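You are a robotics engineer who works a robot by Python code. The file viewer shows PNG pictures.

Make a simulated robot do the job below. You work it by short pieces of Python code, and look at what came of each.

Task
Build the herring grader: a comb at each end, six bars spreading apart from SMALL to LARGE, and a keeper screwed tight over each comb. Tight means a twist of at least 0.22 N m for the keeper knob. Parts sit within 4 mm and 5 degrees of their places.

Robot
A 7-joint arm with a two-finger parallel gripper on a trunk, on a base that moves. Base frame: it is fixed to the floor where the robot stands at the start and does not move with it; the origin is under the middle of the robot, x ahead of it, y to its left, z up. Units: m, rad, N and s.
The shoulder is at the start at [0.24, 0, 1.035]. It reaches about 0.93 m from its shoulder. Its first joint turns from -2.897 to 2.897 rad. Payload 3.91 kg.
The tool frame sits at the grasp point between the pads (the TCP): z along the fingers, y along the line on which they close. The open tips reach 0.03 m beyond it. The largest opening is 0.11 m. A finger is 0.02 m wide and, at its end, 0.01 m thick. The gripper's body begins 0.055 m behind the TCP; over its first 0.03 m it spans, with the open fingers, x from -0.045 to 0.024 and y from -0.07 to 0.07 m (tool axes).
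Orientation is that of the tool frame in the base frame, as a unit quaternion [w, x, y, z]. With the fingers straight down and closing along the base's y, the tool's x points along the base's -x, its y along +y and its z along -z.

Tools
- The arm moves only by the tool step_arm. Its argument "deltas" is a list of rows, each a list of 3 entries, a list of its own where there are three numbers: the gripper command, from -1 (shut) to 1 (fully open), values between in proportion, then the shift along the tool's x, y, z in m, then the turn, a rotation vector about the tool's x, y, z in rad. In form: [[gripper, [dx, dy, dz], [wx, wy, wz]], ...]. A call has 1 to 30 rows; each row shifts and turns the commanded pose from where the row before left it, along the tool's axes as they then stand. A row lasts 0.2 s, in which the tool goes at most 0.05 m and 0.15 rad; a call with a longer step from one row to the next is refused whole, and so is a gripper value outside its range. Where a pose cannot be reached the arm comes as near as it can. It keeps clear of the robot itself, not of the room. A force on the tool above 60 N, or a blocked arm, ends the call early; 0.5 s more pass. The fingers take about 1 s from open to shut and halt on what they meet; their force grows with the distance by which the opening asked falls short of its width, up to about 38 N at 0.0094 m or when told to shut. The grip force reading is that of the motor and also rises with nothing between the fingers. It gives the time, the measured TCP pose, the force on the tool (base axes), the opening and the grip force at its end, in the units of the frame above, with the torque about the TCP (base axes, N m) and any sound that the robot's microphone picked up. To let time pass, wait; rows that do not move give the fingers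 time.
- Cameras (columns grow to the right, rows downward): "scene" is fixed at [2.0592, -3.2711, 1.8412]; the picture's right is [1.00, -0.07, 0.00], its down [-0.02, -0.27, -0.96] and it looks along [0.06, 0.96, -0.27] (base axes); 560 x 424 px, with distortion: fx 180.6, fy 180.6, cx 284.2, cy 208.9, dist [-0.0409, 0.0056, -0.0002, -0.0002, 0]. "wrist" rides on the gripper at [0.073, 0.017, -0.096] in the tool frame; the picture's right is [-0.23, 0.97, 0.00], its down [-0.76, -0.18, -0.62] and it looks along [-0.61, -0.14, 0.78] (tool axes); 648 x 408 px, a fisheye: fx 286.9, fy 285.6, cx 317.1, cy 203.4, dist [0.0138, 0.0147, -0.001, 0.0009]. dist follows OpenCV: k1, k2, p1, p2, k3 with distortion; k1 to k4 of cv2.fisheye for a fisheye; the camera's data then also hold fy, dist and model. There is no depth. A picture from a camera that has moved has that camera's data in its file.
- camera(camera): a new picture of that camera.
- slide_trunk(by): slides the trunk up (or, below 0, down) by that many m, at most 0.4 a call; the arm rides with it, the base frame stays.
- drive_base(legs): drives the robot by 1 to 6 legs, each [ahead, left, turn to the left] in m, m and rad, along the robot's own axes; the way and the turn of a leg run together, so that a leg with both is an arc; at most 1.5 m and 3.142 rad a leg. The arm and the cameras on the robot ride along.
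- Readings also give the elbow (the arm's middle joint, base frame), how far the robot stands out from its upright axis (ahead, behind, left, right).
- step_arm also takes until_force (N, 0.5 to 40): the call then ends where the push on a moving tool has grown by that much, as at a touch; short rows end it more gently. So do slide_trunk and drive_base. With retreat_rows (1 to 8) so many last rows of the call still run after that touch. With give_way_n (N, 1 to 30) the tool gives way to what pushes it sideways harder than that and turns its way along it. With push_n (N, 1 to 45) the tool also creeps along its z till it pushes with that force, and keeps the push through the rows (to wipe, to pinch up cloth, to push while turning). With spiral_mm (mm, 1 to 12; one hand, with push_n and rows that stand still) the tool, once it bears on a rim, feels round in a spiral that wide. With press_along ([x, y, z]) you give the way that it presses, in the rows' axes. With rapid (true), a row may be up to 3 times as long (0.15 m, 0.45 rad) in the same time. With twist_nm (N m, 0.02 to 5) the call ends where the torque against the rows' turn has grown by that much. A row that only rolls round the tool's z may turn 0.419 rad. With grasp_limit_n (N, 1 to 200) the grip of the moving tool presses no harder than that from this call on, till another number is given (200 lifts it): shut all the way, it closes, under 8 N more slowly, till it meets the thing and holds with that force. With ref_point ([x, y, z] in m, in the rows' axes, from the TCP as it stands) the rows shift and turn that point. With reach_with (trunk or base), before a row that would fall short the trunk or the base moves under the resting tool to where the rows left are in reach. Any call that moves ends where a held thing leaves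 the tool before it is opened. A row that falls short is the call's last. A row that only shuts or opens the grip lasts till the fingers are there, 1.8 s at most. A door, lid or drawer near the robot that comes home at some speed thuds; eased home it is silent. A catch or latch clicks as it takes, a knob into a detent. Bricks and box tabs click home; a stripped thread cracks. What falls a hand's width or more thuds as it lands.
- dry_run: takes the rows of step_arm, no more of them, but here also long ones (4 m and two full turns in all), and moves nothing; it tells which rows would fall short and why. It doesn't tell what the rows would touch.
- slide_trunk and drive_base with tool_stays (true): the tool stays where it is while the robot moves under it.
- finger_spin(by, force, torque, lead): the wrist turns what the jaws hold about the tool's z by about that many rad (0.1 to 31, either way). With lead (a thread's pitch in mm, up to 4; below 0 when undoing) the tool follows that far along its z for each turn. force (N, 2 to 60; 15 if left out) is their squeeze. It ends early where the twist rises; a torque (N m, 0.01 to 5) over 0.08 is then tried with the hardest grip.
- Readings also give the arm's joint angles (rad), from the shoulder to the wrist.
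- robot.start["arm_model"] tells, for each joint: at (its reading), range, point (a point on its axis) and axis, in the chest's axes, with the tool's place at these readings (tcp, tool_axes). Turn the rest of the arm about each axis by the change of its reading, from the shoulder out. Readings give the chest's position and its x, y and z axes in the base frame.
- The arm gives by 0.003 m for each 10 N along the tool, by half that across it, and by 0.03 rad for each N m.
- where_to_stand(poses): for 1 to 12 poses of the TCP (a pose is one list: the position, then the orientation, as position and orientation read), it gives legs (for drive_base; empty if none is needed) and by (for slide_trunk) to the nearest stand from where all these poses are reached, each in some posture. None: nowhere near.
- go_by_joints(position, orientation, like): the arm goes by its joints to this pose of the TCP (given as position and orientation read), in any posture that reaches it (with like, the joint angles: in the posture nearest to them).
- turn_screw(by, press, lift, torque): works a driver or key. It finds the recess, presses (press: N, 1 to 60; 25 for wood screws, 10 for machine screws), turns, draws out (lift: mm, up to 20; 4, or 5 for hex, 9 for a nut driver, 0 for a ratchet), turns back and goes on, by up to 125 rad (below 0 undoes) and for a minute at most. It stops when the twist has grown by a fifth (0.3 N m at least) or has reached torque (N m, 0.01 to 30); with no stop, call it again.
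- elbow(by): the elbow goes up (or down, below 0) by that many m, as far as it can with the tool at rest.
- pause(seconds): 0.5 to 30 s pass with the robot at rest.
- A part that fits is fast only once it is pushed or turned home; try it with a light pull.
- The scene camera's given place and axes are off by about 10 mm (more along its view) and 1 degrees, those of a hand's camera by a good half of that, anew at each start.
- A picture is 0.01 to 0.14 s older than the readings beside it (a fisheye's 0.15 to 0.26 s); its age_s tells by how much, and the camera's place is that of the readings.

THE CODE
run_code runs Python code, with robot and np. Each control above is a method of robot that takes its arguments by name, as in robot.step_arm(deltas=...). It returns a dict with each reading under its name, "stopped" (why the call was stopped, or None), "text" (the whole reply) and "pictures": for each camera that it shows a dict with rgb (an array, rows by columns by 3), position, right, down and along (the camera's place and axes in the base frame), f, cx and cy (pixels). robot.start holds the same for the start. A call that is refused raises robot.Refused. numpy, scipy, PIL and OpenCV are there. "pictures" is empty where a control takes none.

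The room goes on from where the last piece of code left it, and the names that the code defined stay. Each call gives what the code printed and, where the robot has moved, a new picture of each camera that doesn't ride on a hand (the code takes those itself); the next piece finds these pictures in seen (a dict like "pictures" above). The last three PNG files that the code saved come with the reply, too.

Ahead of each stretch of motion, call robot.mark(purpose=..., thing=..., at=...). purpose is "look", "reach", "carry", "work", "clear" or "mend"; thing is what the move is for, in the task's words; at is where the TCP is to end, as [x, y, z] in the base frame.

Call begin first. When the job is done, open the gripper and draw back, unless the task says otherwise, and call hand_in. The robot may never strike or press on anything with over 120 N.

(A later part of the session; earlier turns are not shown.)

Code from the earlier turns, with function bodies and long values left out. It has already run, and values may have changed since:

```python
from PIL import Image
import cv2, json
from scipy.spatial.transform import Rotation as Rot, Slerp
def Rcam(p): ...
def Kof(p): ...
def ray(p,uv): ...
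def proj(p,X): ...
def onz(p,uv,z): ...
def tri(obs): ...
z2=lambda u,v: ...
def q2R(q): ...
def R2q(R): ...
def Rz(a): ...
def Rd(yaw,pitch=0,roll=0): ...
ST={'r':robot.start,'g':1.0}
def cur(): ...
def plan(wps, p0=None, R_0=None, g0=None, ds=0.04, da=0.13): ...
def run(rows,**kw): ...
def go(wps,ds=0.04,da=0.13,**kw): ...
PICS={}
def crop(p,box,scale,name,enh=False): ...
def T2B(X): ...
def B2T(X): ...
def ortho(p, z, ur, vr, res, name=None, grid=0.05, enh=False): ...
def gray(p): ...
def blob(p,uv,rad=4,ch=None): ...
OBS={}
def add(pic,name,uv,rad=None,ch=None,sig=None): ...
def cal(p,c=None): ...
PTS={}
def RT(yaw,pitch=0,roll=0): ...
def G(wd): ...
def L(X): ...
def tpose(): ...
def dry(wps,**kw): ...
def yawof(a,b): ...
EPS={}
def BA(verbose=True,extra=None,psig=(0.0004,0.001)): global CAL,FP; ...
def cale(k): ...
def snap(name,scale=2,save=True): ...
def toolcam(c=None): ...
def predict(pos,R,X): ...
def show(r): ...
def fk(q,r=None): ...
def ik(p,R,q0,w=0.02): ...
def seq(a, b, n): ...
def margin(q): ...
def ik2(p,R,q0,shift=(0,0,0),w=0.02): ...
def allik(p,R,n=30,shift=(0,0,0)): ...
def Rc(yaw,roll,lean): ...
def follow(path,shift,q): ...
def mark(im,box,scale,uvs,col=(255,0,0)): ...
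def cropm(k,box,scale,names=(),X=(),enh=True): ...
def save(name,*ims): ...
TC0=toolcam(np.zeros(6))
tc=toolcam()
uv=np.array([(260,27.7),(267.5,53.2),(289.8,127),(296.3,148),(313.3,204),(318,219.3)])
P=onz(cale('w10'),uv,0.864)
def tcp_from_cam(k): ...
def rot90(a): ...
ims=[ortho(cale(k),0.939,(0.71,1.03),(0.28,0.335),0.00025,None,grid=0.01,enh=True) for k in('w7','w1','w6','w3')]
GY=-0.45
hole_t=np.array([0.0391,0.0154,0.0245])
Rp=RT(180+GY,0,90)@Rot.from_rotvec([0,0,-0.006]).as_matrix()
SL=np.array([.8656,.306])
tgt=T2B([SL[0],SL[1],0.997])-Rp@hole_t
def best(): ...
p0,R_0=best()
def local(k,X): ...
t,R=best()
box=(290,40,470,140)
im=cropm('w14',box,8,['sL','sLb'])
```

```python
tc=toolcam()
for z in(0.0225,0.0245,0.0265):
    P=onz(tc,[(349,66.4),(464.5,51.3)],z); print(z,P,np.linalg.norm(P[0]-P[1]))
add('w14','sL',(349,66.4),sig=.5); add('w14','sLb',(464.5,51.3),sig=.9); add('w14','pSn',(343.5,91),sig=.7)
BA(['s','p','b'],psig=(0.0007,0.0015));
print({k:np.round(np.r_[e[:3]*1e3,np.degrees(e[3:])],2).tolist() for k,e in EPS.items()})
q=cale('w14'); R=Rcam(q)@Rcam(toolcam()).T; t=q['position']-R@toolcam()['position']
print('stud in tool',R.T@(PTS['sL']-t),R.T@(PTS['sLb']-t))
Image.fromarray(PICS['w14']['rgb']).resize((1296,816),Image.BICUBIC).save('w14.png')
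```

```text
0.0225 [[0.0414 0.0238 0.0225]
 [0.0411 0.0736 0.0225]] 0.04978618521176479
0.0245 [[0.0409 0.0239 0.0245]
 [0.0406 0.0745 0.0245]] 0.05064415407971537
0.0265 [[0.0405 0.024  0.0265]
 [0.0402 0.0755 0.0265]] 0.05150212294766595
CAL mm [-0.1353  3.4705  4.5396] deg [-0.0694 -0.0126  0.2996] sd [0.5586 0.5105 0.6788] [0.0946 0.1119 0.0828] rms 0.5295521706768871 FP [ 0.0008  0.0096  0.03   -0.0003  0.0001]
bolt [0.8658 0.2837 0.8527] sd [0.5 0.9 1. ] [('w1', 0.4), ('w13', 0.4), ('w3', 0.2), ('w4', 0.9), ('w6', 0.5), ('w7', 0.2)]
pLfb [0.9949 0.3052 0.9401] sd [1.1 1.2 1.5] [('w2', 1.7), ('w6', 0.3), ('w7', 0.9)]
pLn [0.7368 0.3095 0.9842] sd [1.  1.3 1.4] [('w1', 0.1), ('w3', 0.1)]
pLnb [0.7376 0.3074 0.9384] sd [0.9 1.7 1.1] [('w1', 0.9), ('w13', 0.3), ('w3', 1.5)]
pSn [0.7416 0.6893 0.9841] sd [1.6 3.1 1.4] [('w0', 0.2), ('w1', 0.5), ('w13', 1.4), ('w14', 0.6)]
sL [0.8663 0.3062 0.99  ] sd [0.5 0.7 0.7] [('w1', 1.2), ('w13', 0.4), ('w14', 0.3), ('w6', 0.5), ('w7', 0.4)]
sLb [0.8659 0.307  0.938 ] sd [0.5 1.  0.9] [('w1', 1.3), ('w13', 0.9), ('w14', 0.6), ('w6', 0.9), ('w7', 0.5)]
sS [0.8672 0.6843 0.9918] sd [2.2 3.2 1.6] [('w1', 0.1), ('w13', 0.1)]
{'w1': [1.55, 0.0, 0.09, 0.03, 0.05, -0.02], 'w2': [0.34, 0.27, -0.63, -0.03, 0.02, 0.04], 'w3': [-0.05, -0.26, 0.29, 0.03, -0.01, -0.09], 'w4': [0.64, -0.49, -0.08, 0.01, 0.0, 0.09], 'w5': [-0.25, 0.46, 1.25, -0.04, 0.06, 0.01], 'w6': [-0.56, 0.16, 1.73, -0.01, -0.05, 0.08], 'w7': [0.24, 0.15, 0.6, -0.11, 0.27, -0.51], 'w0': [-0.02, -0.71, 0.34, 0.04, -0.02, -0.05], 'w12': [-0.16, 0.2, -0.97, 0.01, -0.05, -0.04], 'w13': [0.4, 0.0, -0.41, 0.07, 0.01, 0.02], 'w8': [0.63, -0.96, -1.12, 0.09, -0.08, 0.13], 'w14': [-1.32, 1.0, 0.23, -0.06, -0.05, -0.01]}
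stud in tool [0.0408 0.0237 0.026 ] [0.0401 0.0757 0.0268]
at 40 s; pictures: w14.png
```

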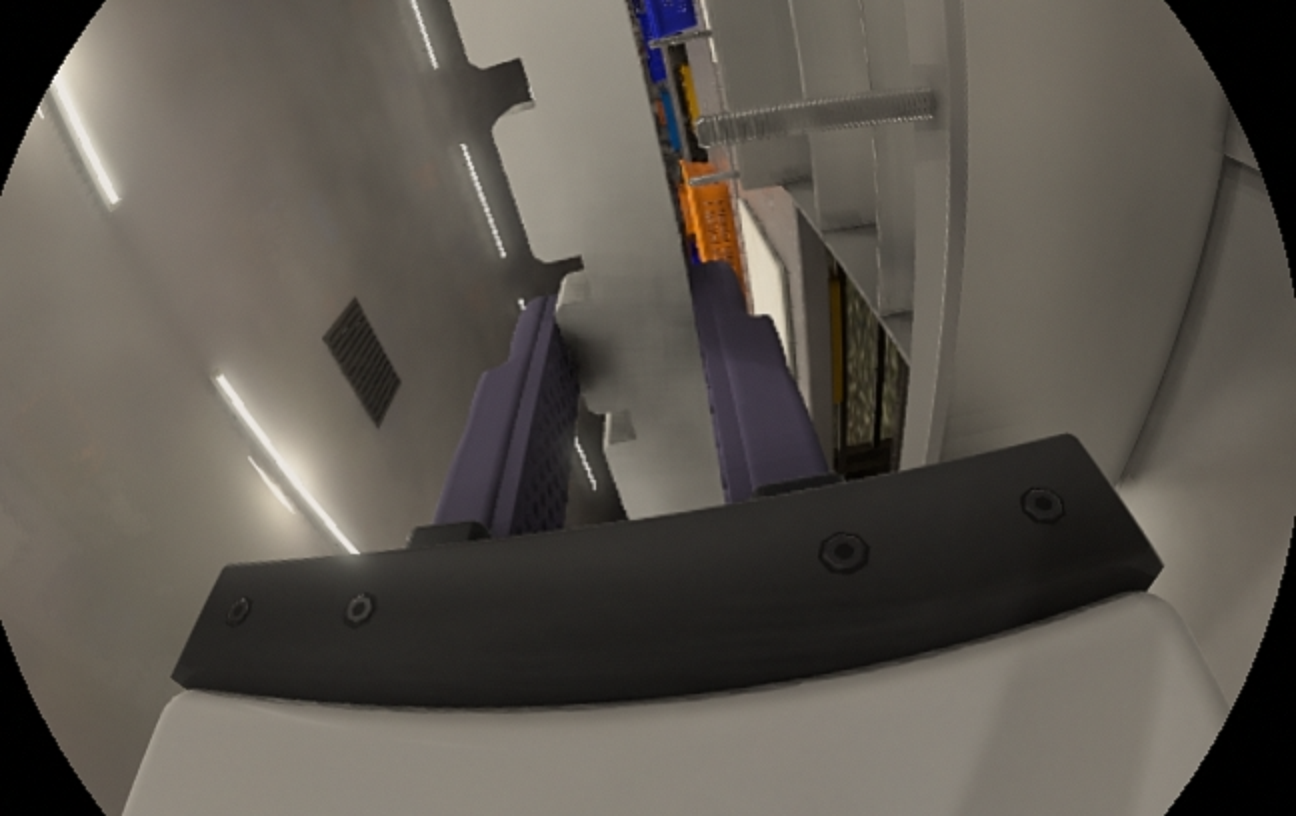

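```python
tc=toolcam()
d=ray(tc,[(385,157.5),(374,157),(362,131)]); print(tc['position']+d*((0.01-tc['position'][0])/d[:,0])[:,None])
P=onz(tc,uv,0.0165); print('hole x',P[:4,0].mean(),-np.diff(P[:,0].reshape(3,2).mean(1)))
rows=[[-1,[0.0014,0.003,0.001],[0,0,0]]]+[[-1,[0,0.002,0],[0,0,0]]]*10+[[-1,[0,0.004,0],[0,0,0]]]*4
run(rows,until_force=6); print(tpose())
snap('w15');
```

```text
[[ 0.01    0.0294 -0.0002]
 [ 0.01    0.0254  0.0016]
 [ 0.01    0.0242  0.0266]]
hole x 0.03932933002830439 [0.0421 0.0421]
t 43.9 p [0.8721, -0.0471, 0.975] F [-1.6, -2.2, -0.5] T [0.01, 0.03, -0.1] w 0.0292 ff 38.0 stop None
   joints [-1.314, 1.808, 2.278, 1.714, 2.787, 1.754, -0.738] elbow [0.551 0.112 1.208] trunk [-0.66, 0.022]
   > joints allow a turn about the tool's z of: [3.84, -2.269]
(array([0.8262, 0.283 , 0.975 ]), np.float64(179.33), array([ 0.67, 57.29]))
at 44 s; pictures: scene, w15.png
```

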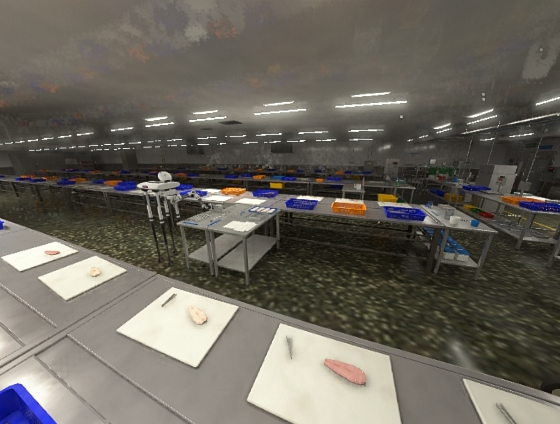

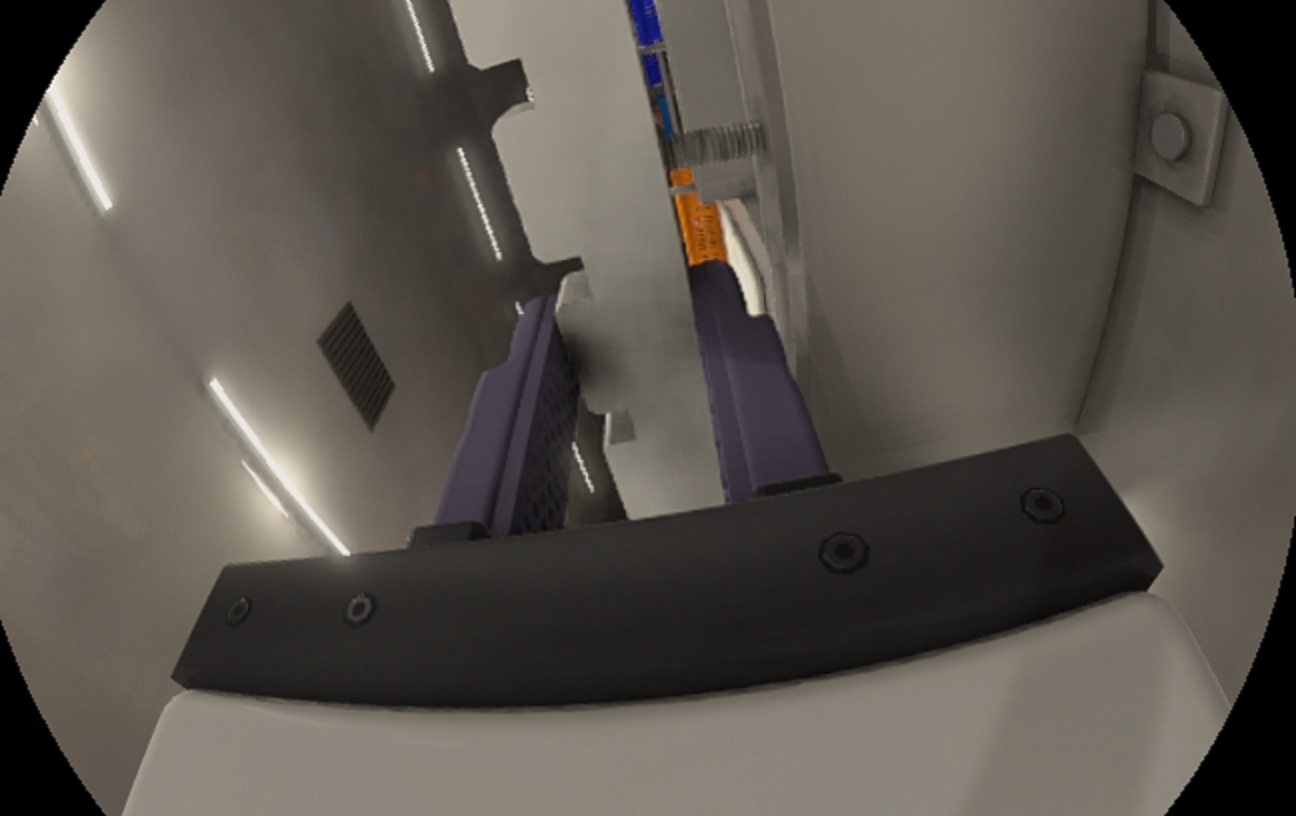

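```python
robot.mark(purpose='clear',thing='wide comb',at=L(T2B([.826,.235,.975])))
g=G(0.042)
rows=[[g,[0,0,0],[0,0,0]]]*2+[[g,[0,0,-0.008],[0,0,0]]]*3+[[g,[0,0,-0.015],[0,0,0]]]*2
run(rows); print(tpose())
snap('w16');
```

```text
t 46.2 p [0.852, -0.0969, 0.9747] F [0.1, -0.3, 0.1] T [-0.05, -0.02, 0.0] w 0.0427 ff 0.1 stop None
   joints [-1.251, 1.84, 2.3, 1.824, 2.71, 1.873, -0.817] elbow [0.57  0.104 1.22 ] trunk [-0.66, 0.022]
   > joints allow a turn about the tool's z of: [4.014, -2.269]
(array([0.8263, 0.2293, 0.9747]), np.float64(179.4), array([ 0.6 , 57.29]))
at 46 s; pictures: scene, w16.png
```

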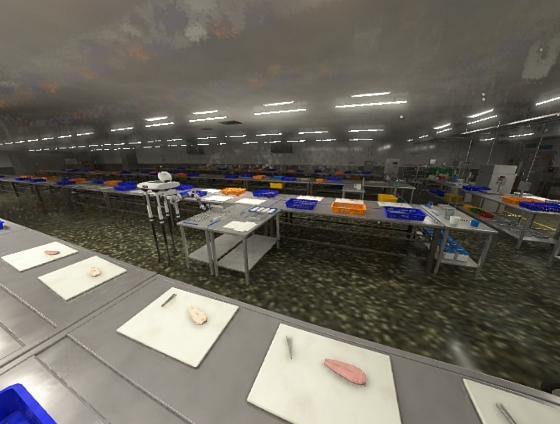

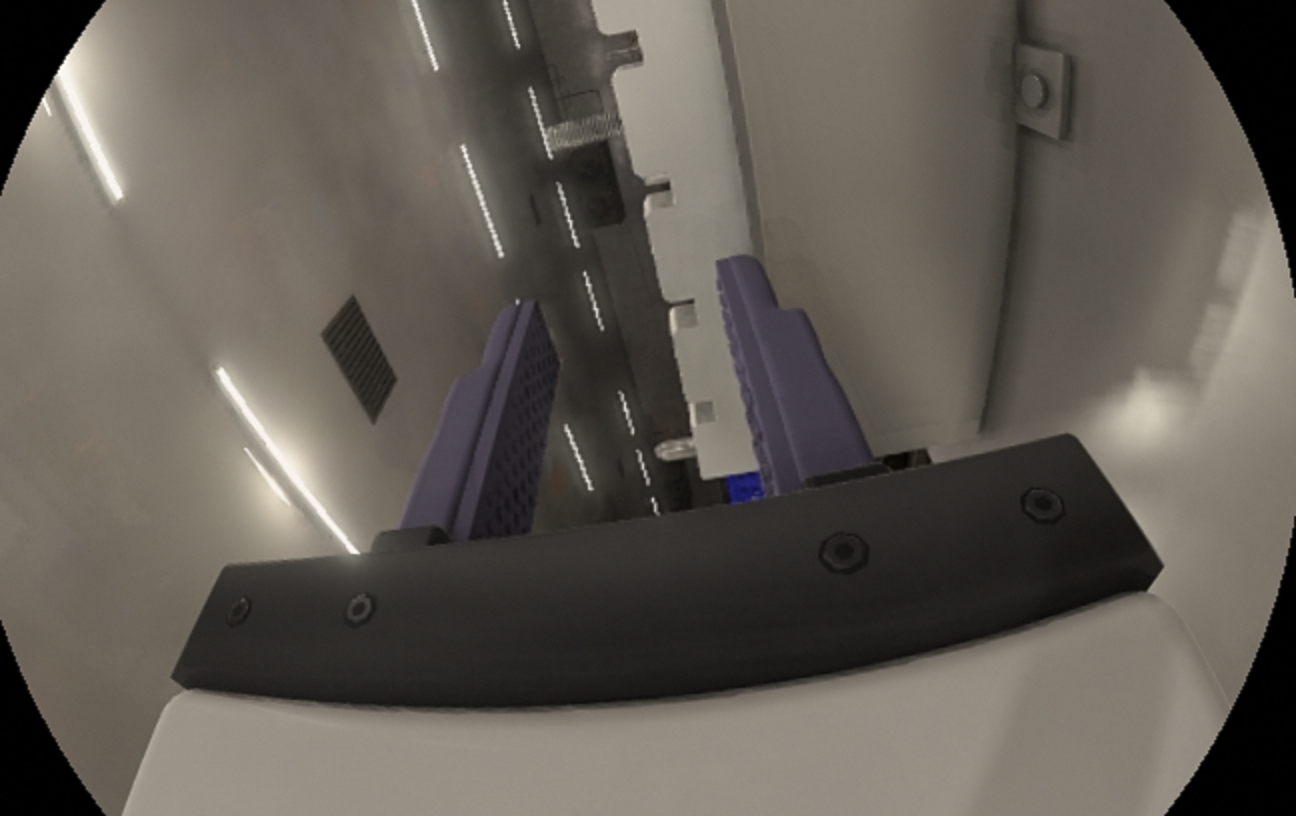

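```python
print(B2T(ST['r']['robot x, y, heading'][:2]+[0]),ST['r']['robot x, y, heading'])
sh=np.array([.255-.1886,.17+.2203,0])
q=np.array([-0.6,1.7,1.6,1.4,1.4,1.5,1.0])
for x in [(1.153,.059,.884,87),(1.153,.059,.98,87),(.868,.683,1.06,0),(.868,.683,.97,0)]:
    q,e=ik2(T2B(x[:3]),RT(x[3]),q,sh); print(x,np.round(q,2),round(e,3),round(margin(q),2))
for x in [(.868,.683,1.06,180),(.72,-.08,.89,90),(.78,.495,1.0,90),(.78,.2,1.03,90)]:
    q,e=ik2(T2B(x[:3]),RT(x[3]),np.array([-0.9,1.7,1.6,1.8,1.4,1.5,0.5]),sh); print(x,np.round(q,2),round(e,3),round(margin(q),2))
p0,y0,_=tpose()
wps=seq((*p0,y0,90),(.84,.20,1.02,165,75),4)+seq((.84,.20,1.02,165,75),(1.0,.06,1.03,87,0),15)
rows=plan([(a,b,G(.04)) for a,b,c in wps],ds=.05,da=.15); print(len(rows),robot.dry_run(deltas=rows)['text'])
```

```text
[ 0.1886 -0.2204  0.    ] [0.0923, -0.275, -0.401]
(1.153, 0.059, 0.884, 87) [-0.33  1.56  1.72  0.97  1.5   1.44  0.97] 0.0 0.57
(1.153, 0.059, 0.98, 87) [-0.34  1.68  1.65  0.98  1.43  1.56  0.97] 0.0 0.44
(0.868, 0.683, 1.06, 0) [-1.64  1.68  1.4   1.53  1.57  1.72  3.  ] 3.355 0.0
(0.868, 0.683, 0.97, 0) [-1.65  1.71  1.66  1.57  1.57  1.45  3.  ] 3.142 0.0
(0.868, 0.683, 1.06, 180) [-1.53  1.81  1.6   1.13  1.35  1.65  0.38] 0.0 0.36
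(0.72, -0.08, 0.89, 90) [-0.36  1.55  1.72  2.36  1.69  1.48 -0.45] 0.001 0.21
(0.78, 0.495, 1.0, 90) [-1.89  1.68  1.48  2.04  1.43  1.61  1.4 ] 0.0 0.4
(0.78, 0.2, 1.03, 90) [-1.39  1.73  1.3   2.48  1.26  1.61  0.44] 0.002 0.09
19 every row is in reach
at 46 s; pictures: scene
```

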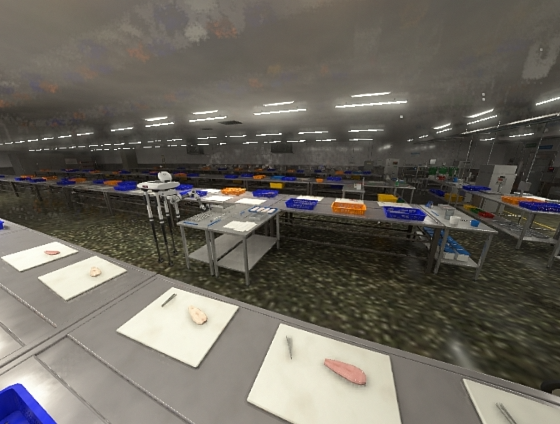

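```python
def drive_to(u,v,stays=True):
    x,y,h=ST['r']['robot x, y, heading']; d=T2B([u,v,0])[:2]-[x,y]
    a=np.array([[np.cos(h),np.sin(h)],[-np.sin(h),np.cos(h)]])@d
    r=robot.drive_base(legs=[[float(a[0]),float(a[1]),0.0]],**({'tool_stays':True} if stays else {})); ST['r']=r; show(r); print('base',B2T(r['robot x, y, heading'][:2]+[0]),r['robot x, y, heading'][2]); return r
robot.mark(purpose='reach',thing='narrow comb',at=L(T2B([1.153,.059,.884])))
r=run(rows); print(tpose())
if not r['stopped']:
    drive_to(.25,.18); print(tpose())
    r=go([(T2B([1.153,.059,.95]),RT(87.2),G(.04))]); print(tpose())
    snap('w17')
```

```text
t 50.6 p [0.9498, -0.3182, 1.0292] F [0.3, 0.1, 0.3] T [0.03, 0.0, -0.02] w 0.0402 ff 0.0 stop None
   joints [-1.051, 1.808, 1.684, 1.147, 1.307, 1.569, 1.524] elbow [0.638 0.063 1.229] trunk [-0.66, 0.022]
   > joints allow a turn about the tool's z of: [1.396, -4.712]
(array([0.9998, 0.0608, 1.0292]), np.float64(86.84), array([-0.07, -0.09]))
t 59.2 p [0.9513, -0.3163, 1.0302] F [0.2, -0.1, -0.2] T [-0.01, 0.0, -0.02] w 0.0402 ff 0.0 stop None
   joints [-0.646, 1.902, 1.641, 1.688, 1.246, 1.468, 0.593] elbow [0.784 0.352 1.262] trunk [-0.661, 0.022]
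base [0.2489 0.1803 0.    ] -0.398
(array([1.0005, 0.0631, 1.0302]), np.float64(87.5), array([-0.16, -0.03]))
t 60.7 p [1.0903, -0.3784, 0.9489] F [0.1, -0.6, -0.6] T [0.03, 0.0, 0.01] w 0.0402 ff 0.0 stop None
   joints [-0.288, 1.689, 1.78, 0.939, 1.347, 1.478, 0.988] elbow [0.843 0.243 1.181] trunk [-0.661, 0.022]
   > joints allow a turn about the tool's z of: [1.92, -4.014]
(array([1.1527, 0.0576, 0.9489]), np.float64(87.0), array([-0.16, -0.03]))
at 61 s; pictures: scene, w17.png
```

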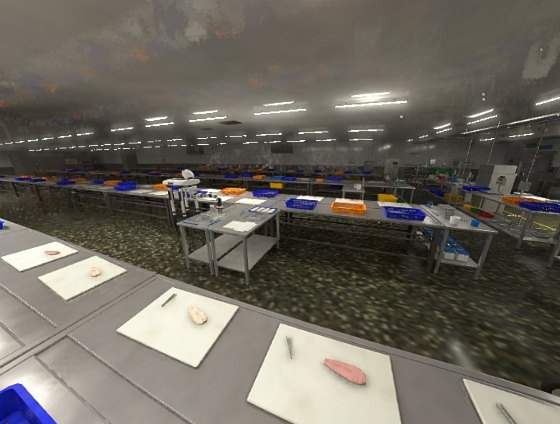

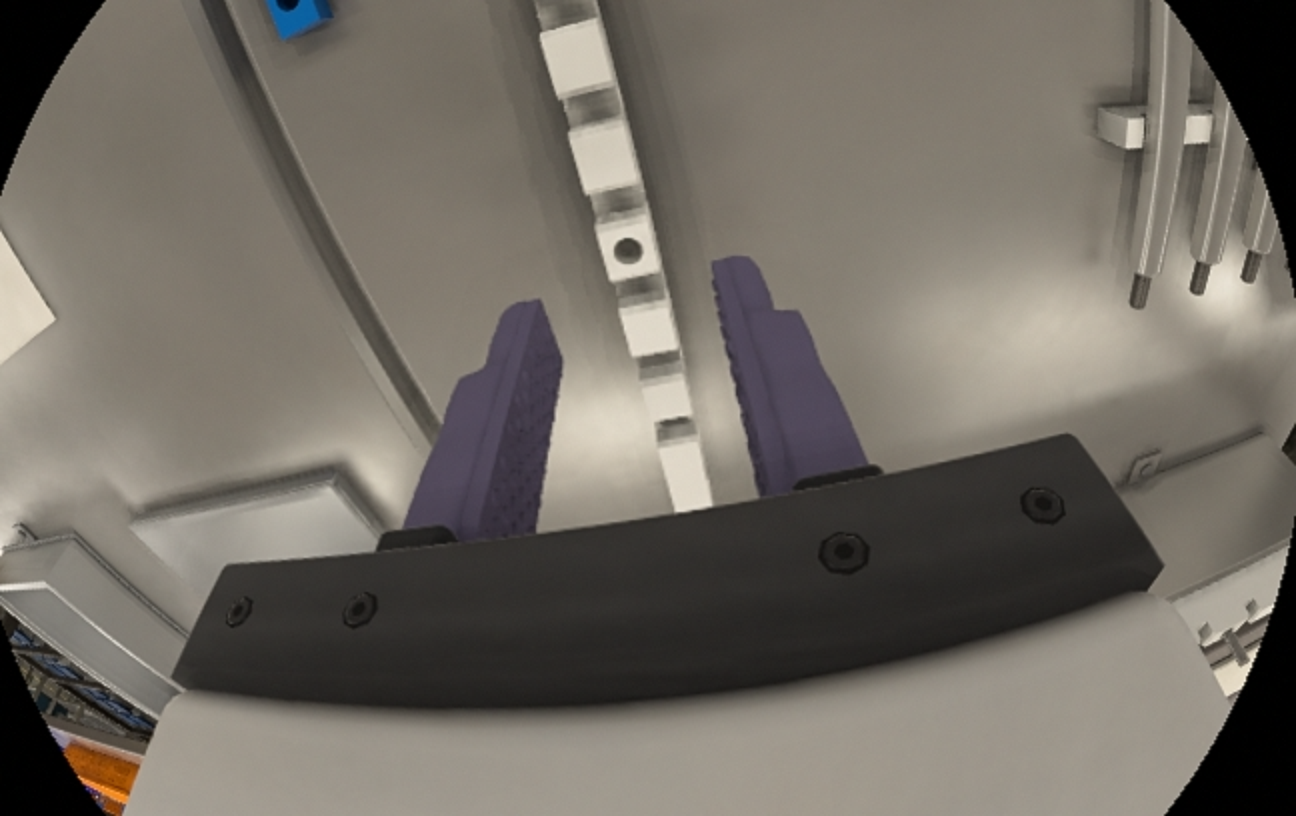

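```python
b=add('w17','cn1',(313.5,125),10); print(b)
def intool(k,uv,zworld):
    t,R=PICS[k]['tcp']; d=ray(toolcam(),uv); o=toolcam()['position']
    # plane at the given world height, expressed in the tool frame
    n=R[2]; s_=(zworld-t[2]-n@o)/(d@n); return o+d*s_[:,None]
X=intool('w17',b,0.8767)[0]; print(X)
t,R=cur(); c=t+R@X; print(B2T(c))
rows=plan([([c[0],c[1],0.905],RT(87.2),G(.036),.025),([c[0],c[1],0.8815],None,G(.036),.012)])+[[-1,[0,0,0],[0,0,0]]]*3
run(rows); print(tpose())
snap('w18',save=False)
rows=[[-1,[0,0,-.006],[0,0,0]]]*3+[[-1,[0,0,0],[0,0,0]]]*2
run(rows); snap('w19',save=False)
Image.fromarray(np.hstack([crop(PICS[k],(200,0,440,270),3,None) for k in('w18','w19')])).save('c13.png')
```

```text
[313.6495 124.8025]
[-0.0008 -0.0014  0.0722]
[1.1539 0.0583 0.8767]
t 63.0 p [1.0932, -0.3786, 0.8821] F [-0.1, 0.4, -0.6] T [-0.03, 0.02, -0.02] w 0.0158 ff 37.9 stop None
   joints [-0.271, 1.597, 1.824, 0.908, 1.396, 1.388, 0.99] elbow [0.848 0.238 1.144] trunk [-0.661, 0.022]
   > mean force: [-0.46, -0.29, 0.0]
   > joints allow a turn about the tool's z of: [1.92, -4.014]
(array([1.1554, 0.0585, 0.8821]), np.float64(87.51), array([0.13, 0.19]))
t 64.1 p [1.0921, -0.3792, 0.8994] F [-0.8, 0.2, -2.8] T [0.0, -0.01, -0.03] w 0.0158 ff 38.6 stop None
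   joints [-0.278, 1.621, 1.813, 0.923, 1.386, 1.408, 0.983] elbow [0.844 0.24  1.156] trunk [-0.661, 0.022]
   > mean force: [0.12, 0.22, -1.81]
   > joints allow a turn about the tool's z of: [1.92, -4.014]
at 64 s; pictures: scene, c13.png
```

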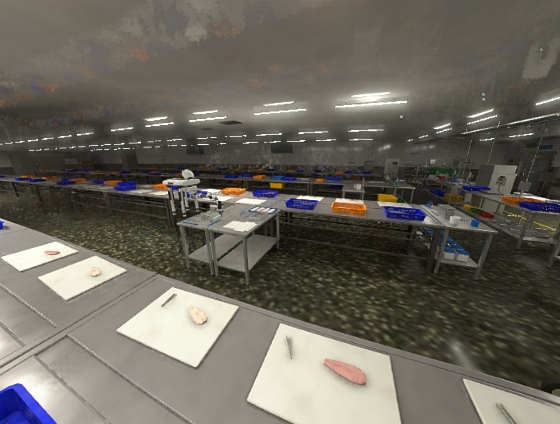

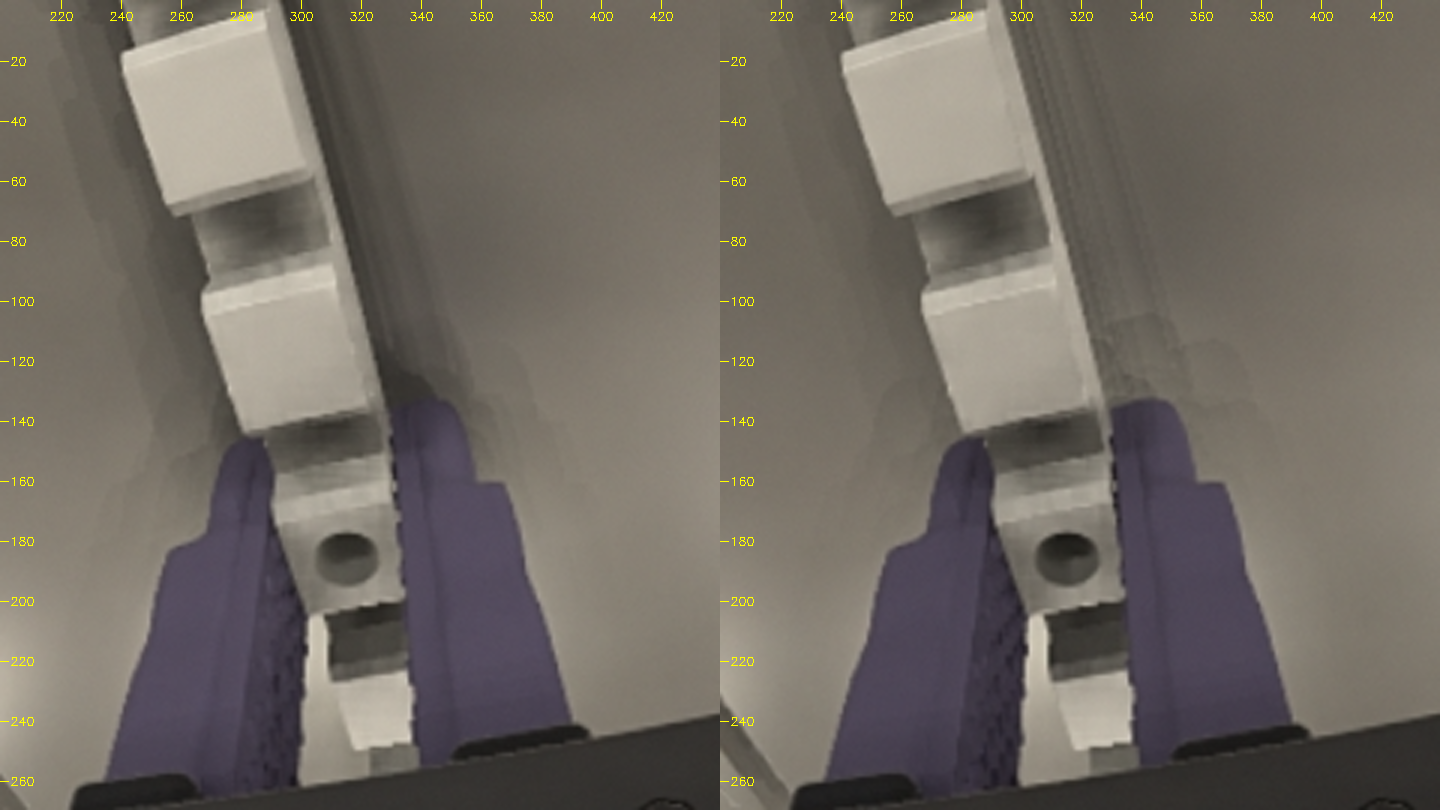

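```python
pinsS=T2B([[u,.684,z] for u in(.74,.868,.997) for z in(.939,.985)])
for pt,yw_ in [([.96,.56,1.09],130),([.95,.58,1.08],140),([.92,.60,1.08],150),([.90,.62,1.07],165),([.92,.62,1.07],160),([.90,.63,1.06],170),([.868,.65,1.05],179),([.868,.684,1.04],179.5)]:
    print(pt,yw_,np.round(predict(T2B(pt),RT(yw_),pinsS)*2).astype(int).tolist())
hn=blob(PICS['w19'],(315,186),14); print(hn, onz(toolcam(),[hn,(315,185.7)],0.0053))
```

```text
[0.96, 0.56, 1.09] 130 [[843, 502], [861, 557], [678, 441], [684, 500], [463, 359], [441, 415]]
[0.95, 0.58, 1.08] 140 [[797, 515], [812, 573], [639, 427], [640, 489], [424, 305], [392, 358]]
[0.92, 0.6, 1.08] 150 [[735, 496], [745, 556], [581, 371], [574, 431], [374, 202], [329, 242]]
[0.9, 0.62, 1.07] 165 [[667, 489], [670, 553], [541, 317], [525, 376], [368, 76], [312, 95]]
[0.92, 0.62, 1.07] 160 [[709, 505], [717, 568], [579, 354], [570, 416], [392, 136], [343, 166]]
[0.9, 0.63, 1.06] 170 [[657, 499], [660, 566], [546, 313], [530, 375], [388, 41], [330, 53]]
[0.868, 0.65, 1.05] 179 [[630, 466], [629, 538], [544, 229], [524, 282], [429, -103], [373, -131]]
[0.868, 0.684, 1.04] 179.5 [[696, 468], [705, 544], [631, 216], [631, 269], [527, -148], [493, -196]]
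[314.6698 184.2746] [[ 0.0002 -0.0003  0.0053]
 [-0.0006 -0.0003  0.0053]]
at 64 s; pictures: none, as the robot has not moved
```

```python
mask=np.zeros((816,1296),np.uint8)
cv2.fillPoly(mask,[np.array([(470,0),(590,0),(660,265),(705,265),(735,320),(790,490),(1075,430),(1165,560),(1296,816),(100,816),(220,565),(445,525),(505,360),(545,290)])],255)
yy,xx=np.mgrid[:816,:1296]; mask[np.hypot(xx-634,yy-407)>655]=255; mask[:6]=255
DT=cv2.distanceTransform(255-mask,cv2.DIST_L2,3)
TCc=toolcam()
def vis(pt,yw_,P):
    uv=proj(TCc,(P-T2B(pt))@RT(yw_))*2; o=[]
    for u,v in uv: o.append(DT[int(v),int(u)] if 0<=u<1296 and 0<=v<816 else 0)
    return np.array(o).reshape(-1,2).min(1)
res=[]
for u in np.arange(.85,1.02,.02):
  for v in np.arange(.5,.70,.02):
    for yw_ in range(100,181,10):
      for z in(1.06,1.09):
        s_=vis([u,v,z],yw_,pinsS)
        if s_.min()>12: res.append((round(u,2),round(v,2),z,yw_,s_.round().tolist()))
for a in res: print(a)
```

```text
(np.float64(0.87), np.float64(0.5), 1.09, 180, [23.0, 219.0, 42.0])
(np.float64(0.87), np.float64(0.52), 1.09, 180, [22.0, 213.0, 34.0])
(np.float64(0.87), np.float64(0.54), 1.09, 180, [20.0, 180.0, 16.0])
(np.float64(0.89), np.float64(0.68), 1.06, 100, [173.0, 13.0, 148.0])
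(np.float64(0.89), np.float64(0.68), 1.09, 100, [176.0, 41.0, 118.0])
(np.float64(0.89), np.float64(0.68), 1.09, 110, [162.0, 35.0, 117.0])
(np.float64(0.89), np.float64(0.68), 1.09, 120, [120.0, 27.0, 107.0])
(np.float64(0.89), np.float64(0.68), 1.09, 130, [85.0, 18.0, 83.0])
(np.float64(0.91), np.float64(0.66), 1.06, 100, [123.0, 31.0, 106.0])
(np.float64(0.91), np.float64(0.66), 1.09, 100, [163.0, 35.0, 81.0])
(np.float64(0.91), np.float64(0.66), 1.09, 110, [115.0, 15.0, 85.0])
(np.float64(0.91), np.float64(0.68), 1.06, 100, [166.0, 59.0, 106.0])
(np.float64(0.91), np.float64(0.68), 1.09, 100, [178.0, 63.0, 80.0])
(np.float64(0.91), np.float64(0.68), 1.06, 110, [106.0, 45.0, 103.0])
(np.float64(0.91), np.float64(0.68), 1.09, 110, [148.0, 47.0, 77.0])
(np.float64(0.91), np.float64(0.68), 1.06, 120, [59.0, 28.0, 94.0])
(np.float64(0.91), np.float64(0.68), 1.09, 120, [102.0, 32.0, 68.0])
(np.float64(0.91), np.float64(0.68), 1.09, 130, [65.0, 16.0, 53.0])
(np.float64(0.93), np.float64(0.62), 1.06, 100, [47.0, 38.0, 16.0])
(np.float64(0.93), np.float64(0.62), 1.09, 100, [89.0, 38.0, 17.0])
(np.float64(0.93), np.float64(0.64), 1.06, 100, [84.0, 57.0, 43.0])
(np.float64(0.93), np.float64(0.64), 1.09, 100, [120.0, 57.0, 43.0])
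(np.float64(0.93), np.float64(0.64), 1.06, 110, [31.0, 29.0, 75.0])
(np.float64(0.93), np.float64(0.64), 1.09, 110, [73.0, 29.0, 55.0])
(np.float64(0.93), np.float64(0.66), 1.06, 100, [129.0, 79.0, 63.0])
(np.float64(0.93), np.float64(0.66), 1.09, 100, [155.0, 78.0, 41.0])
(np.float64(0.93), np.float64(0.66), 1.06, 110, [61.0, 56.0, 68.0])
(np.float64(0.93), np.float64(0.66), 1.09, 110, [103.0, 57.0, 46.0])
(np.float64(0.93), np.float64(0.66), 1.06, 120, [16.0, 31.0, 70.0])
(np.float64(0.93), np.float64(0.66), 1.09, 120, [59.0, 30.0, 46.0])
(np.float64(0.93), np.float64(0.68), 1.06, 100, [153.0, 104.0, 60.0])
(np.float64(0.93), np.float64(0.68), 1.09, 100, [180.0, 106.0, 38.0])
(np.float64(0.93), np.float64(0.68), 1.06, 110, [97.0, 88.0, 57.0])
(np.float64(0.93), np.float64(0.68), 1.09, 110, [134.0, 84.0, 36.0])
(np.float64(0.93), np.float64(0.68), 1.06, 120, [43.0, 67.0, 51.0])
(np.float64(0.93), np.float64(0.68), 1.09, 120, [85.0, 68.0, 29.0])
(np.float64(0.93), np.float64(0.68), 1.09, 130, [46.0, 44.0, 17.0])
(np.float64(0.95), np.float64(0.64), 1.06, 110, [21.0, 66.0, 25.0])
(np.float64(0.95), np.float64(0.64), 1.09, 110, [64.0, 65.0, 16.0])
(np.float64(0.95), np.float64(0.64), 1.09, 120, [22.0, 33.0, 26.0])
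(np.float64(0.95), np.float64(0.66), 1.06, 100, [141.0, 122.0, 17.0])
(np.float64(0.95), np.float64(0.66), 1.06, 110, [59.0, 95.0, 24.0])
(np.float64(0.95), np.float64(0.68), 1.06, 100, [123.0, 146.0, 13.0])
(np.float64(1.01), np.float64(0.68), 1.06, 100, [49.0, 178.0, 12.0])
(np.float64(1.01), np.float64(0.68), 1.09, 100, [83.0, 175.0, 18.0])
(np.float64(1.01), np.float64(0.68), 1.09, 110, [130.0, 168.0, 14.0])
at 64 s; pictures: none, as the robot has not moved
```

```python
robot.mark(purpose='carry',thing='narrow comb to the SMALL end',at=L(T2B([.868,.684,.974])))
wps=[(T2B([1.14,.07,.96]),None,-1),(T2B([1.09,.13,1.04]),RT(90),-1),(T2B([1.03,.25,1.075]),RT(94),-1),(T2B([.94,.645,1.075]),RT(108),-1)]
rows=plan(wps,ds=.027,da=.08); print(len(rows),robot.dry_run(deltas=rows[:30])['text'])
r=run(rows); print(tpose()); snap('w20');
```

```text
30 every row is in reach
t 70.6 p [1.1144, 0.2471, 1.0747] F [0.4, -0.5, -2.5] T [0.01, 0.0, -0.02] w 0.0158 ff 37.4 stop None
   joints [-1.332, 1.836, 1.637, 1.016, 1.311, 1.651, 1.566] elbow [0.609 0.506 1.242] trunk [-0.661, 0.022]
   > joints allow a turn about the tool's z of: [1.396, -4.712]
(array([0.9407, 0.6466, 1.0747]), np.float64(107.95), array([ 0.1 , -0.05]))
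at 71 s; pictures: scene, w20.png
```

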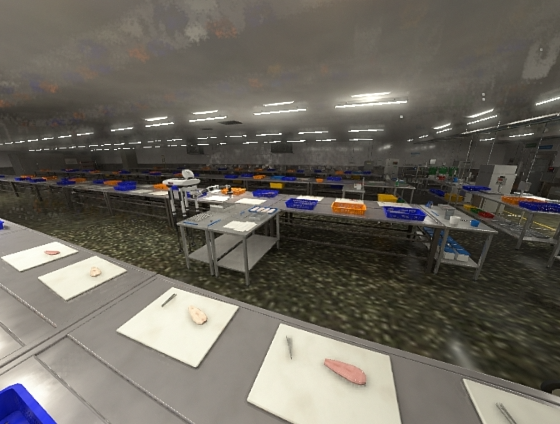

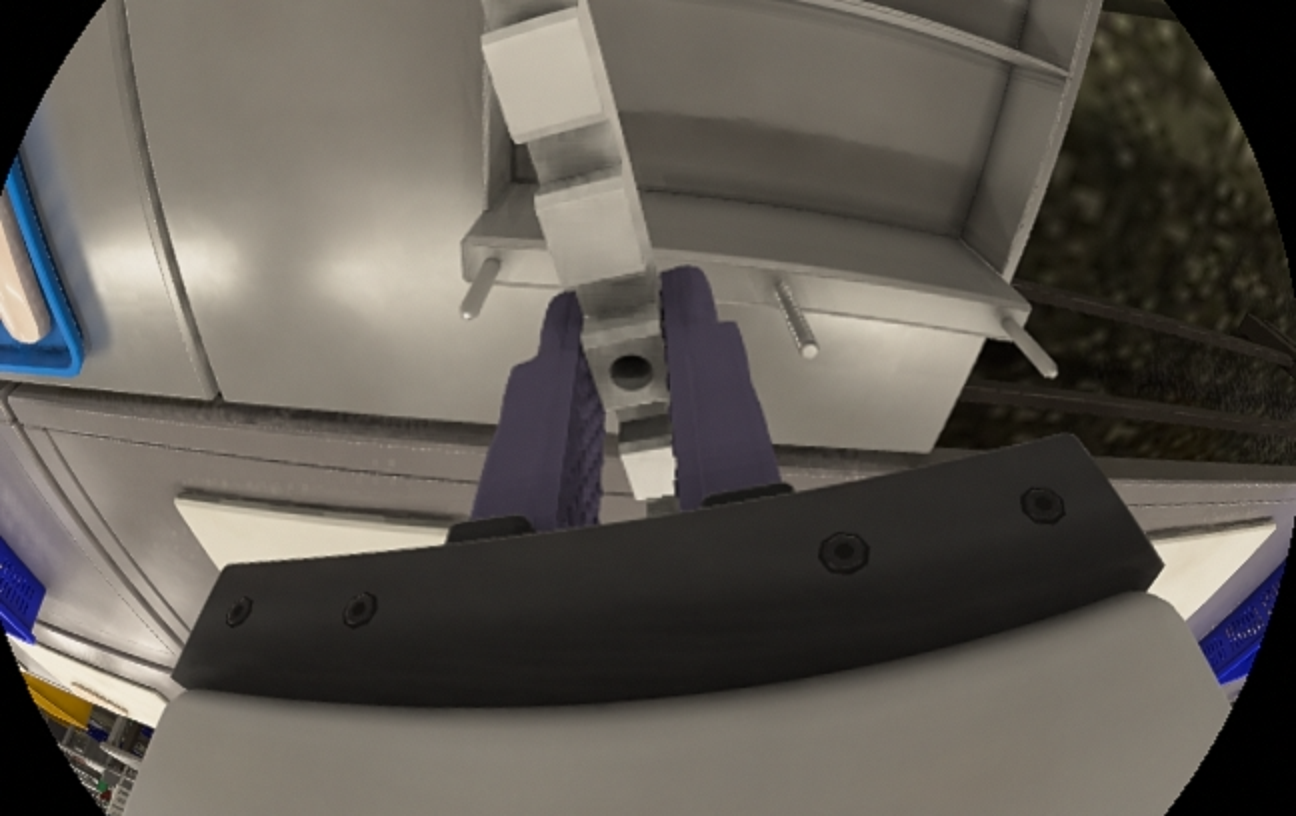

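```python
save('c18',cropm('w20',(220,115,265,175),10),cropm('w20',(375,125,420,190),10,['sS']),cropm('w20',(490,140,540,200),10,['pSn']))
for pt,yw_ in [([.885,.655,1.05],165),([.88,.65,1.05],170),([.875,.65,1.045],175),([.872,.70,1.045],170),([.87,.70,1.04],178)]:
    print(pt,yw_,np.round(predict(T2B(pt),RT(yw_),pinsS)*2).astype(int).tolist(),vis(pt,yw_,pinsS))
```

```text
[0.885, 0.655, 1.05] 165 [[717, 477], [727, 549], [587, 276], [578, 337], [397, -8], [335, -9]] [0. 0. 0.]
[0.88, 0.65, 1.05] 170 [[680, 479], [686, 550], [563, 267], [549, 326], [398, -34], [336, -42]] [0. 0. 0.]
[0.875, 0.65, 1.045] 175 [[653, 482], [655, 555], [551, 255], [534, 315], [409, -70], [347, -88]] [0. 0. 0.]
[0.872, 0.7, 1.045] 170 [[771, 446], [790, 518], [677, 204], [688, 254], [517, -131], [482, -173]] [ 0.    10.505  0.   ]
[0.87, 0.7, 1.04] 178 [[736, 463], [750, 538], [677, 210], [688, 262], [569, -156], [549, -207]] [0.    2.865 0.   ]
at 71 s; pictures: c18.png
```

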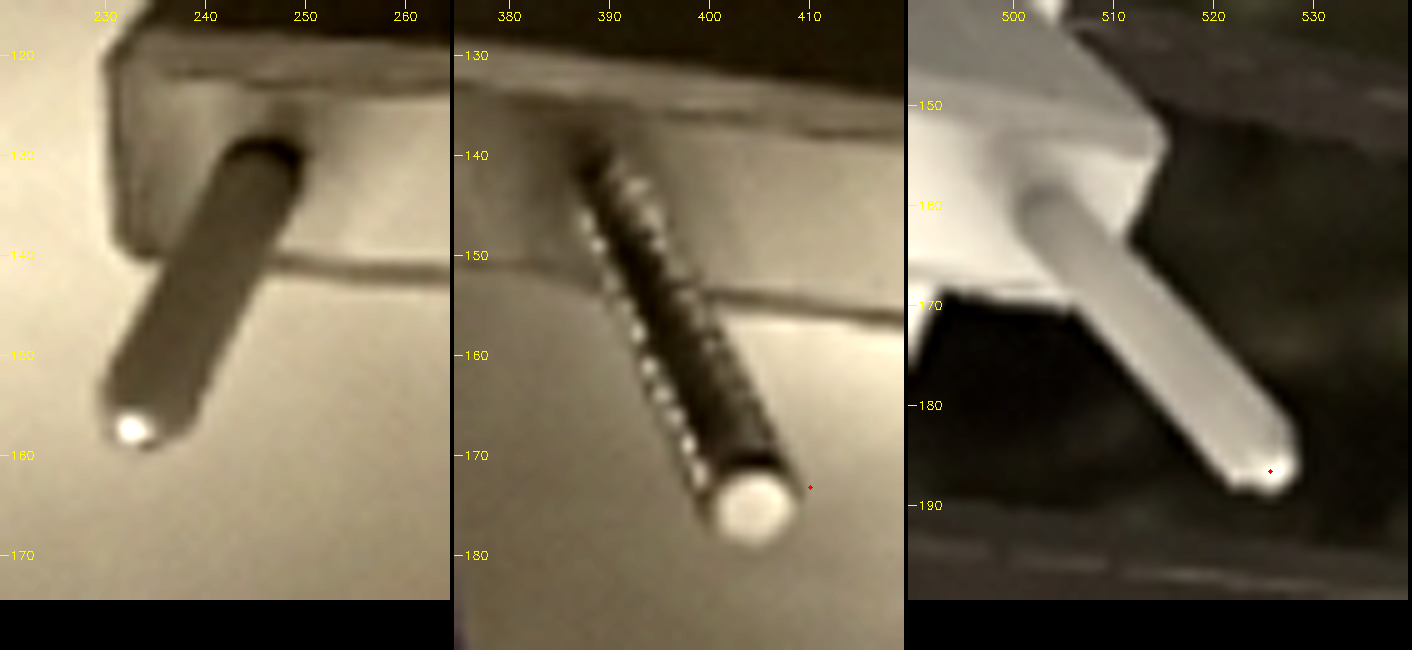

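```python
add('w20','pSf',(232.6,157.3),sig=.4); add('w20','sS',(404.5,175.2),sig=.3); add('w20','pSn',(525.7,186.3),sig=.5)
add('w7','pSf',(634,214),sig=1); add('w1','pSf',(584,202),sig=1)
for z in(.982,.984,.986):
    P=B2T(onz(cal('w20'),[(232.6,157.3),(525.7,186.3)],z)); print(z,P[0],P[1],np.linalg.norm(P[0]-P[1]),P.mean(0),np.degrees(np.arctan2(*(P[0]-P[1])[[1,0]])),B2T(onz(cal('w20'),[(404.5,175.2)],z+.006)))
print(B2T(onz(cal('w20'),[(245.6,132),(390.6,143),(503.8,161)],.938)))
def extra(P): return [(np.linalg.norm(P['pSf']-P['pSn'])-0.258)/0.0005,(P['pSf'][2]-P['pSn'][2])/0.0005,(P['sS'][2]-P['sL'][2])/0.0005,*(((P['pSf']+P['pSn'])/2-P['sS'])[:2]/0.0004),(P['pSn'][2]-P['pLn'][2])/0.0005]
BA(['s','p'],extra=extra,psig=(0.0007,0.0015)); print(yawof(PTS['pSn'],PTS['pSf']))
```

```text
0.982 [1.0007 0.687  0.982 ] [0.7395 0.6903 0.982 ] 0.2612164481216977 [0.8701 0.6887 0.982 ] -0.7065126837588749 [[0.8696 0.6889 0.988 ]]
0.984 [1.0001 0.6859 0.984 ] [0.7418 0.6891 0.984 ] 0.25839273457198814 [0.8709 0.6875 0.984 ] -0.7065126837588727 [[0.8704 0.6876 0.99  ]]
0.986 [0.9995 0.6847 0.986 ] [0.744  0.6879 0.986 ] 0.25556902102227824 [0.8718 0.6863 0.986 ] -0.7065126837588961 [[0.8713 0.6864 0.992 ]]
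[[1.     0.686  0.938 ]
 [0.8703 0.6866 0.938 ]
 [0.7405 0.6891 0.938 ]]
CAL mm [-0.1334  3.4077  4.8838] deg [-0.0516  0.023   0.3146] sd [0.4937 0.4959 0.6267] [0.0837 0.0913 0.077 ] rms 0.5443352134119045 FP [ 0.0008  0.0096  0.0302 -0.0003  0.0002]
pLfb [0.995  0.3053 0.9401] sd [1.1 1.1 1.5] [('w2', 1.7), ('w6', 0.3), ('w7', 1.0)]
pLn [0.7371 0.3097 0.984 ] sd [0.9 1.2 0.9] [('w1', 0.1), ('w3', 0.1)]
pLnb [0.7379 0.3076 0.9384] sd [0.8 1.6 1. ] [('w1', 0.9), ('w13', 0.3), ('w3', 1.4)]
pSf [0.9992 0.686  0.984 ] sd [0.8 0.9 0.9] [('w1', 0.9), ('w20', 0.1), ('w7', 0.5)]
pSn [0.7412 0.6893 0.984 ] sd [0.8 0.9 0.8] [('w0', 0.3), ('w1', 1.0), ('w13', 0.9), ('w14', 0.9), ('w20', 0.1)]
sL [0.8665 0.3062 0.99  ] sd [0.4 0.6 0.7] [('w1', 1.2), ('w13', 0.3), ('w14', 0.3), ('w6', 0.5), ('w7', 0.4)]
sLb [0.8661 0.3071 0.938 ] sd [0.5 1.  0.9] [('w1', 1.3), ('w13', 1.0), ('w14', 0.6), ('w6', 0.9), ('w7', 0.4)]
sS [0.87   0.6876 0.9901] sd [0.8 0.8 0.7] [('w1', 0.3), ('w13', 1.4), ('w20', 0.0)]
-0.7285321218282709
at 71 s; pictures: none, as the robot has not moved
```

```python
GY=-0.55
def q_in_tool(k,uv,z): return intool(k,uv,z)
wps=[(T2B([.857,.701,1.035]),RT(180+GY),-1)]
print(np.round(predict(wps[0][0],wps[0][1],[PTS['sS']])*2))
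r=go(wps,ds=.02,da=.09); print(tpose()); snap('w21');
save('c18',cropm('w21',(300,70,380,150),10,['sS']))
```

```text
[[669. 230.]]
t 73.9 p [1.0571, 0.3303, 1.0335] F [-0.4, 0.4, -1.0] T [0.0, -0.04, -0.02] w 0.0158 ff 38.4 stop None
   joints [-1.531, 1.833, 1.724, 1.124, 1.265, 1.548, 0.429] elbow [0.542 0.524 1.235] trunk [-0.661, 0.022]
   > joints allow a turn about the tool's z of: [2.443, -2.618]
(array([0.8564, 0.7022, 1.0335]), np.float64(179.52), array([ 0.13, -0.09]))
at 74 s; pictures: scene, w21.png, c18.png
```

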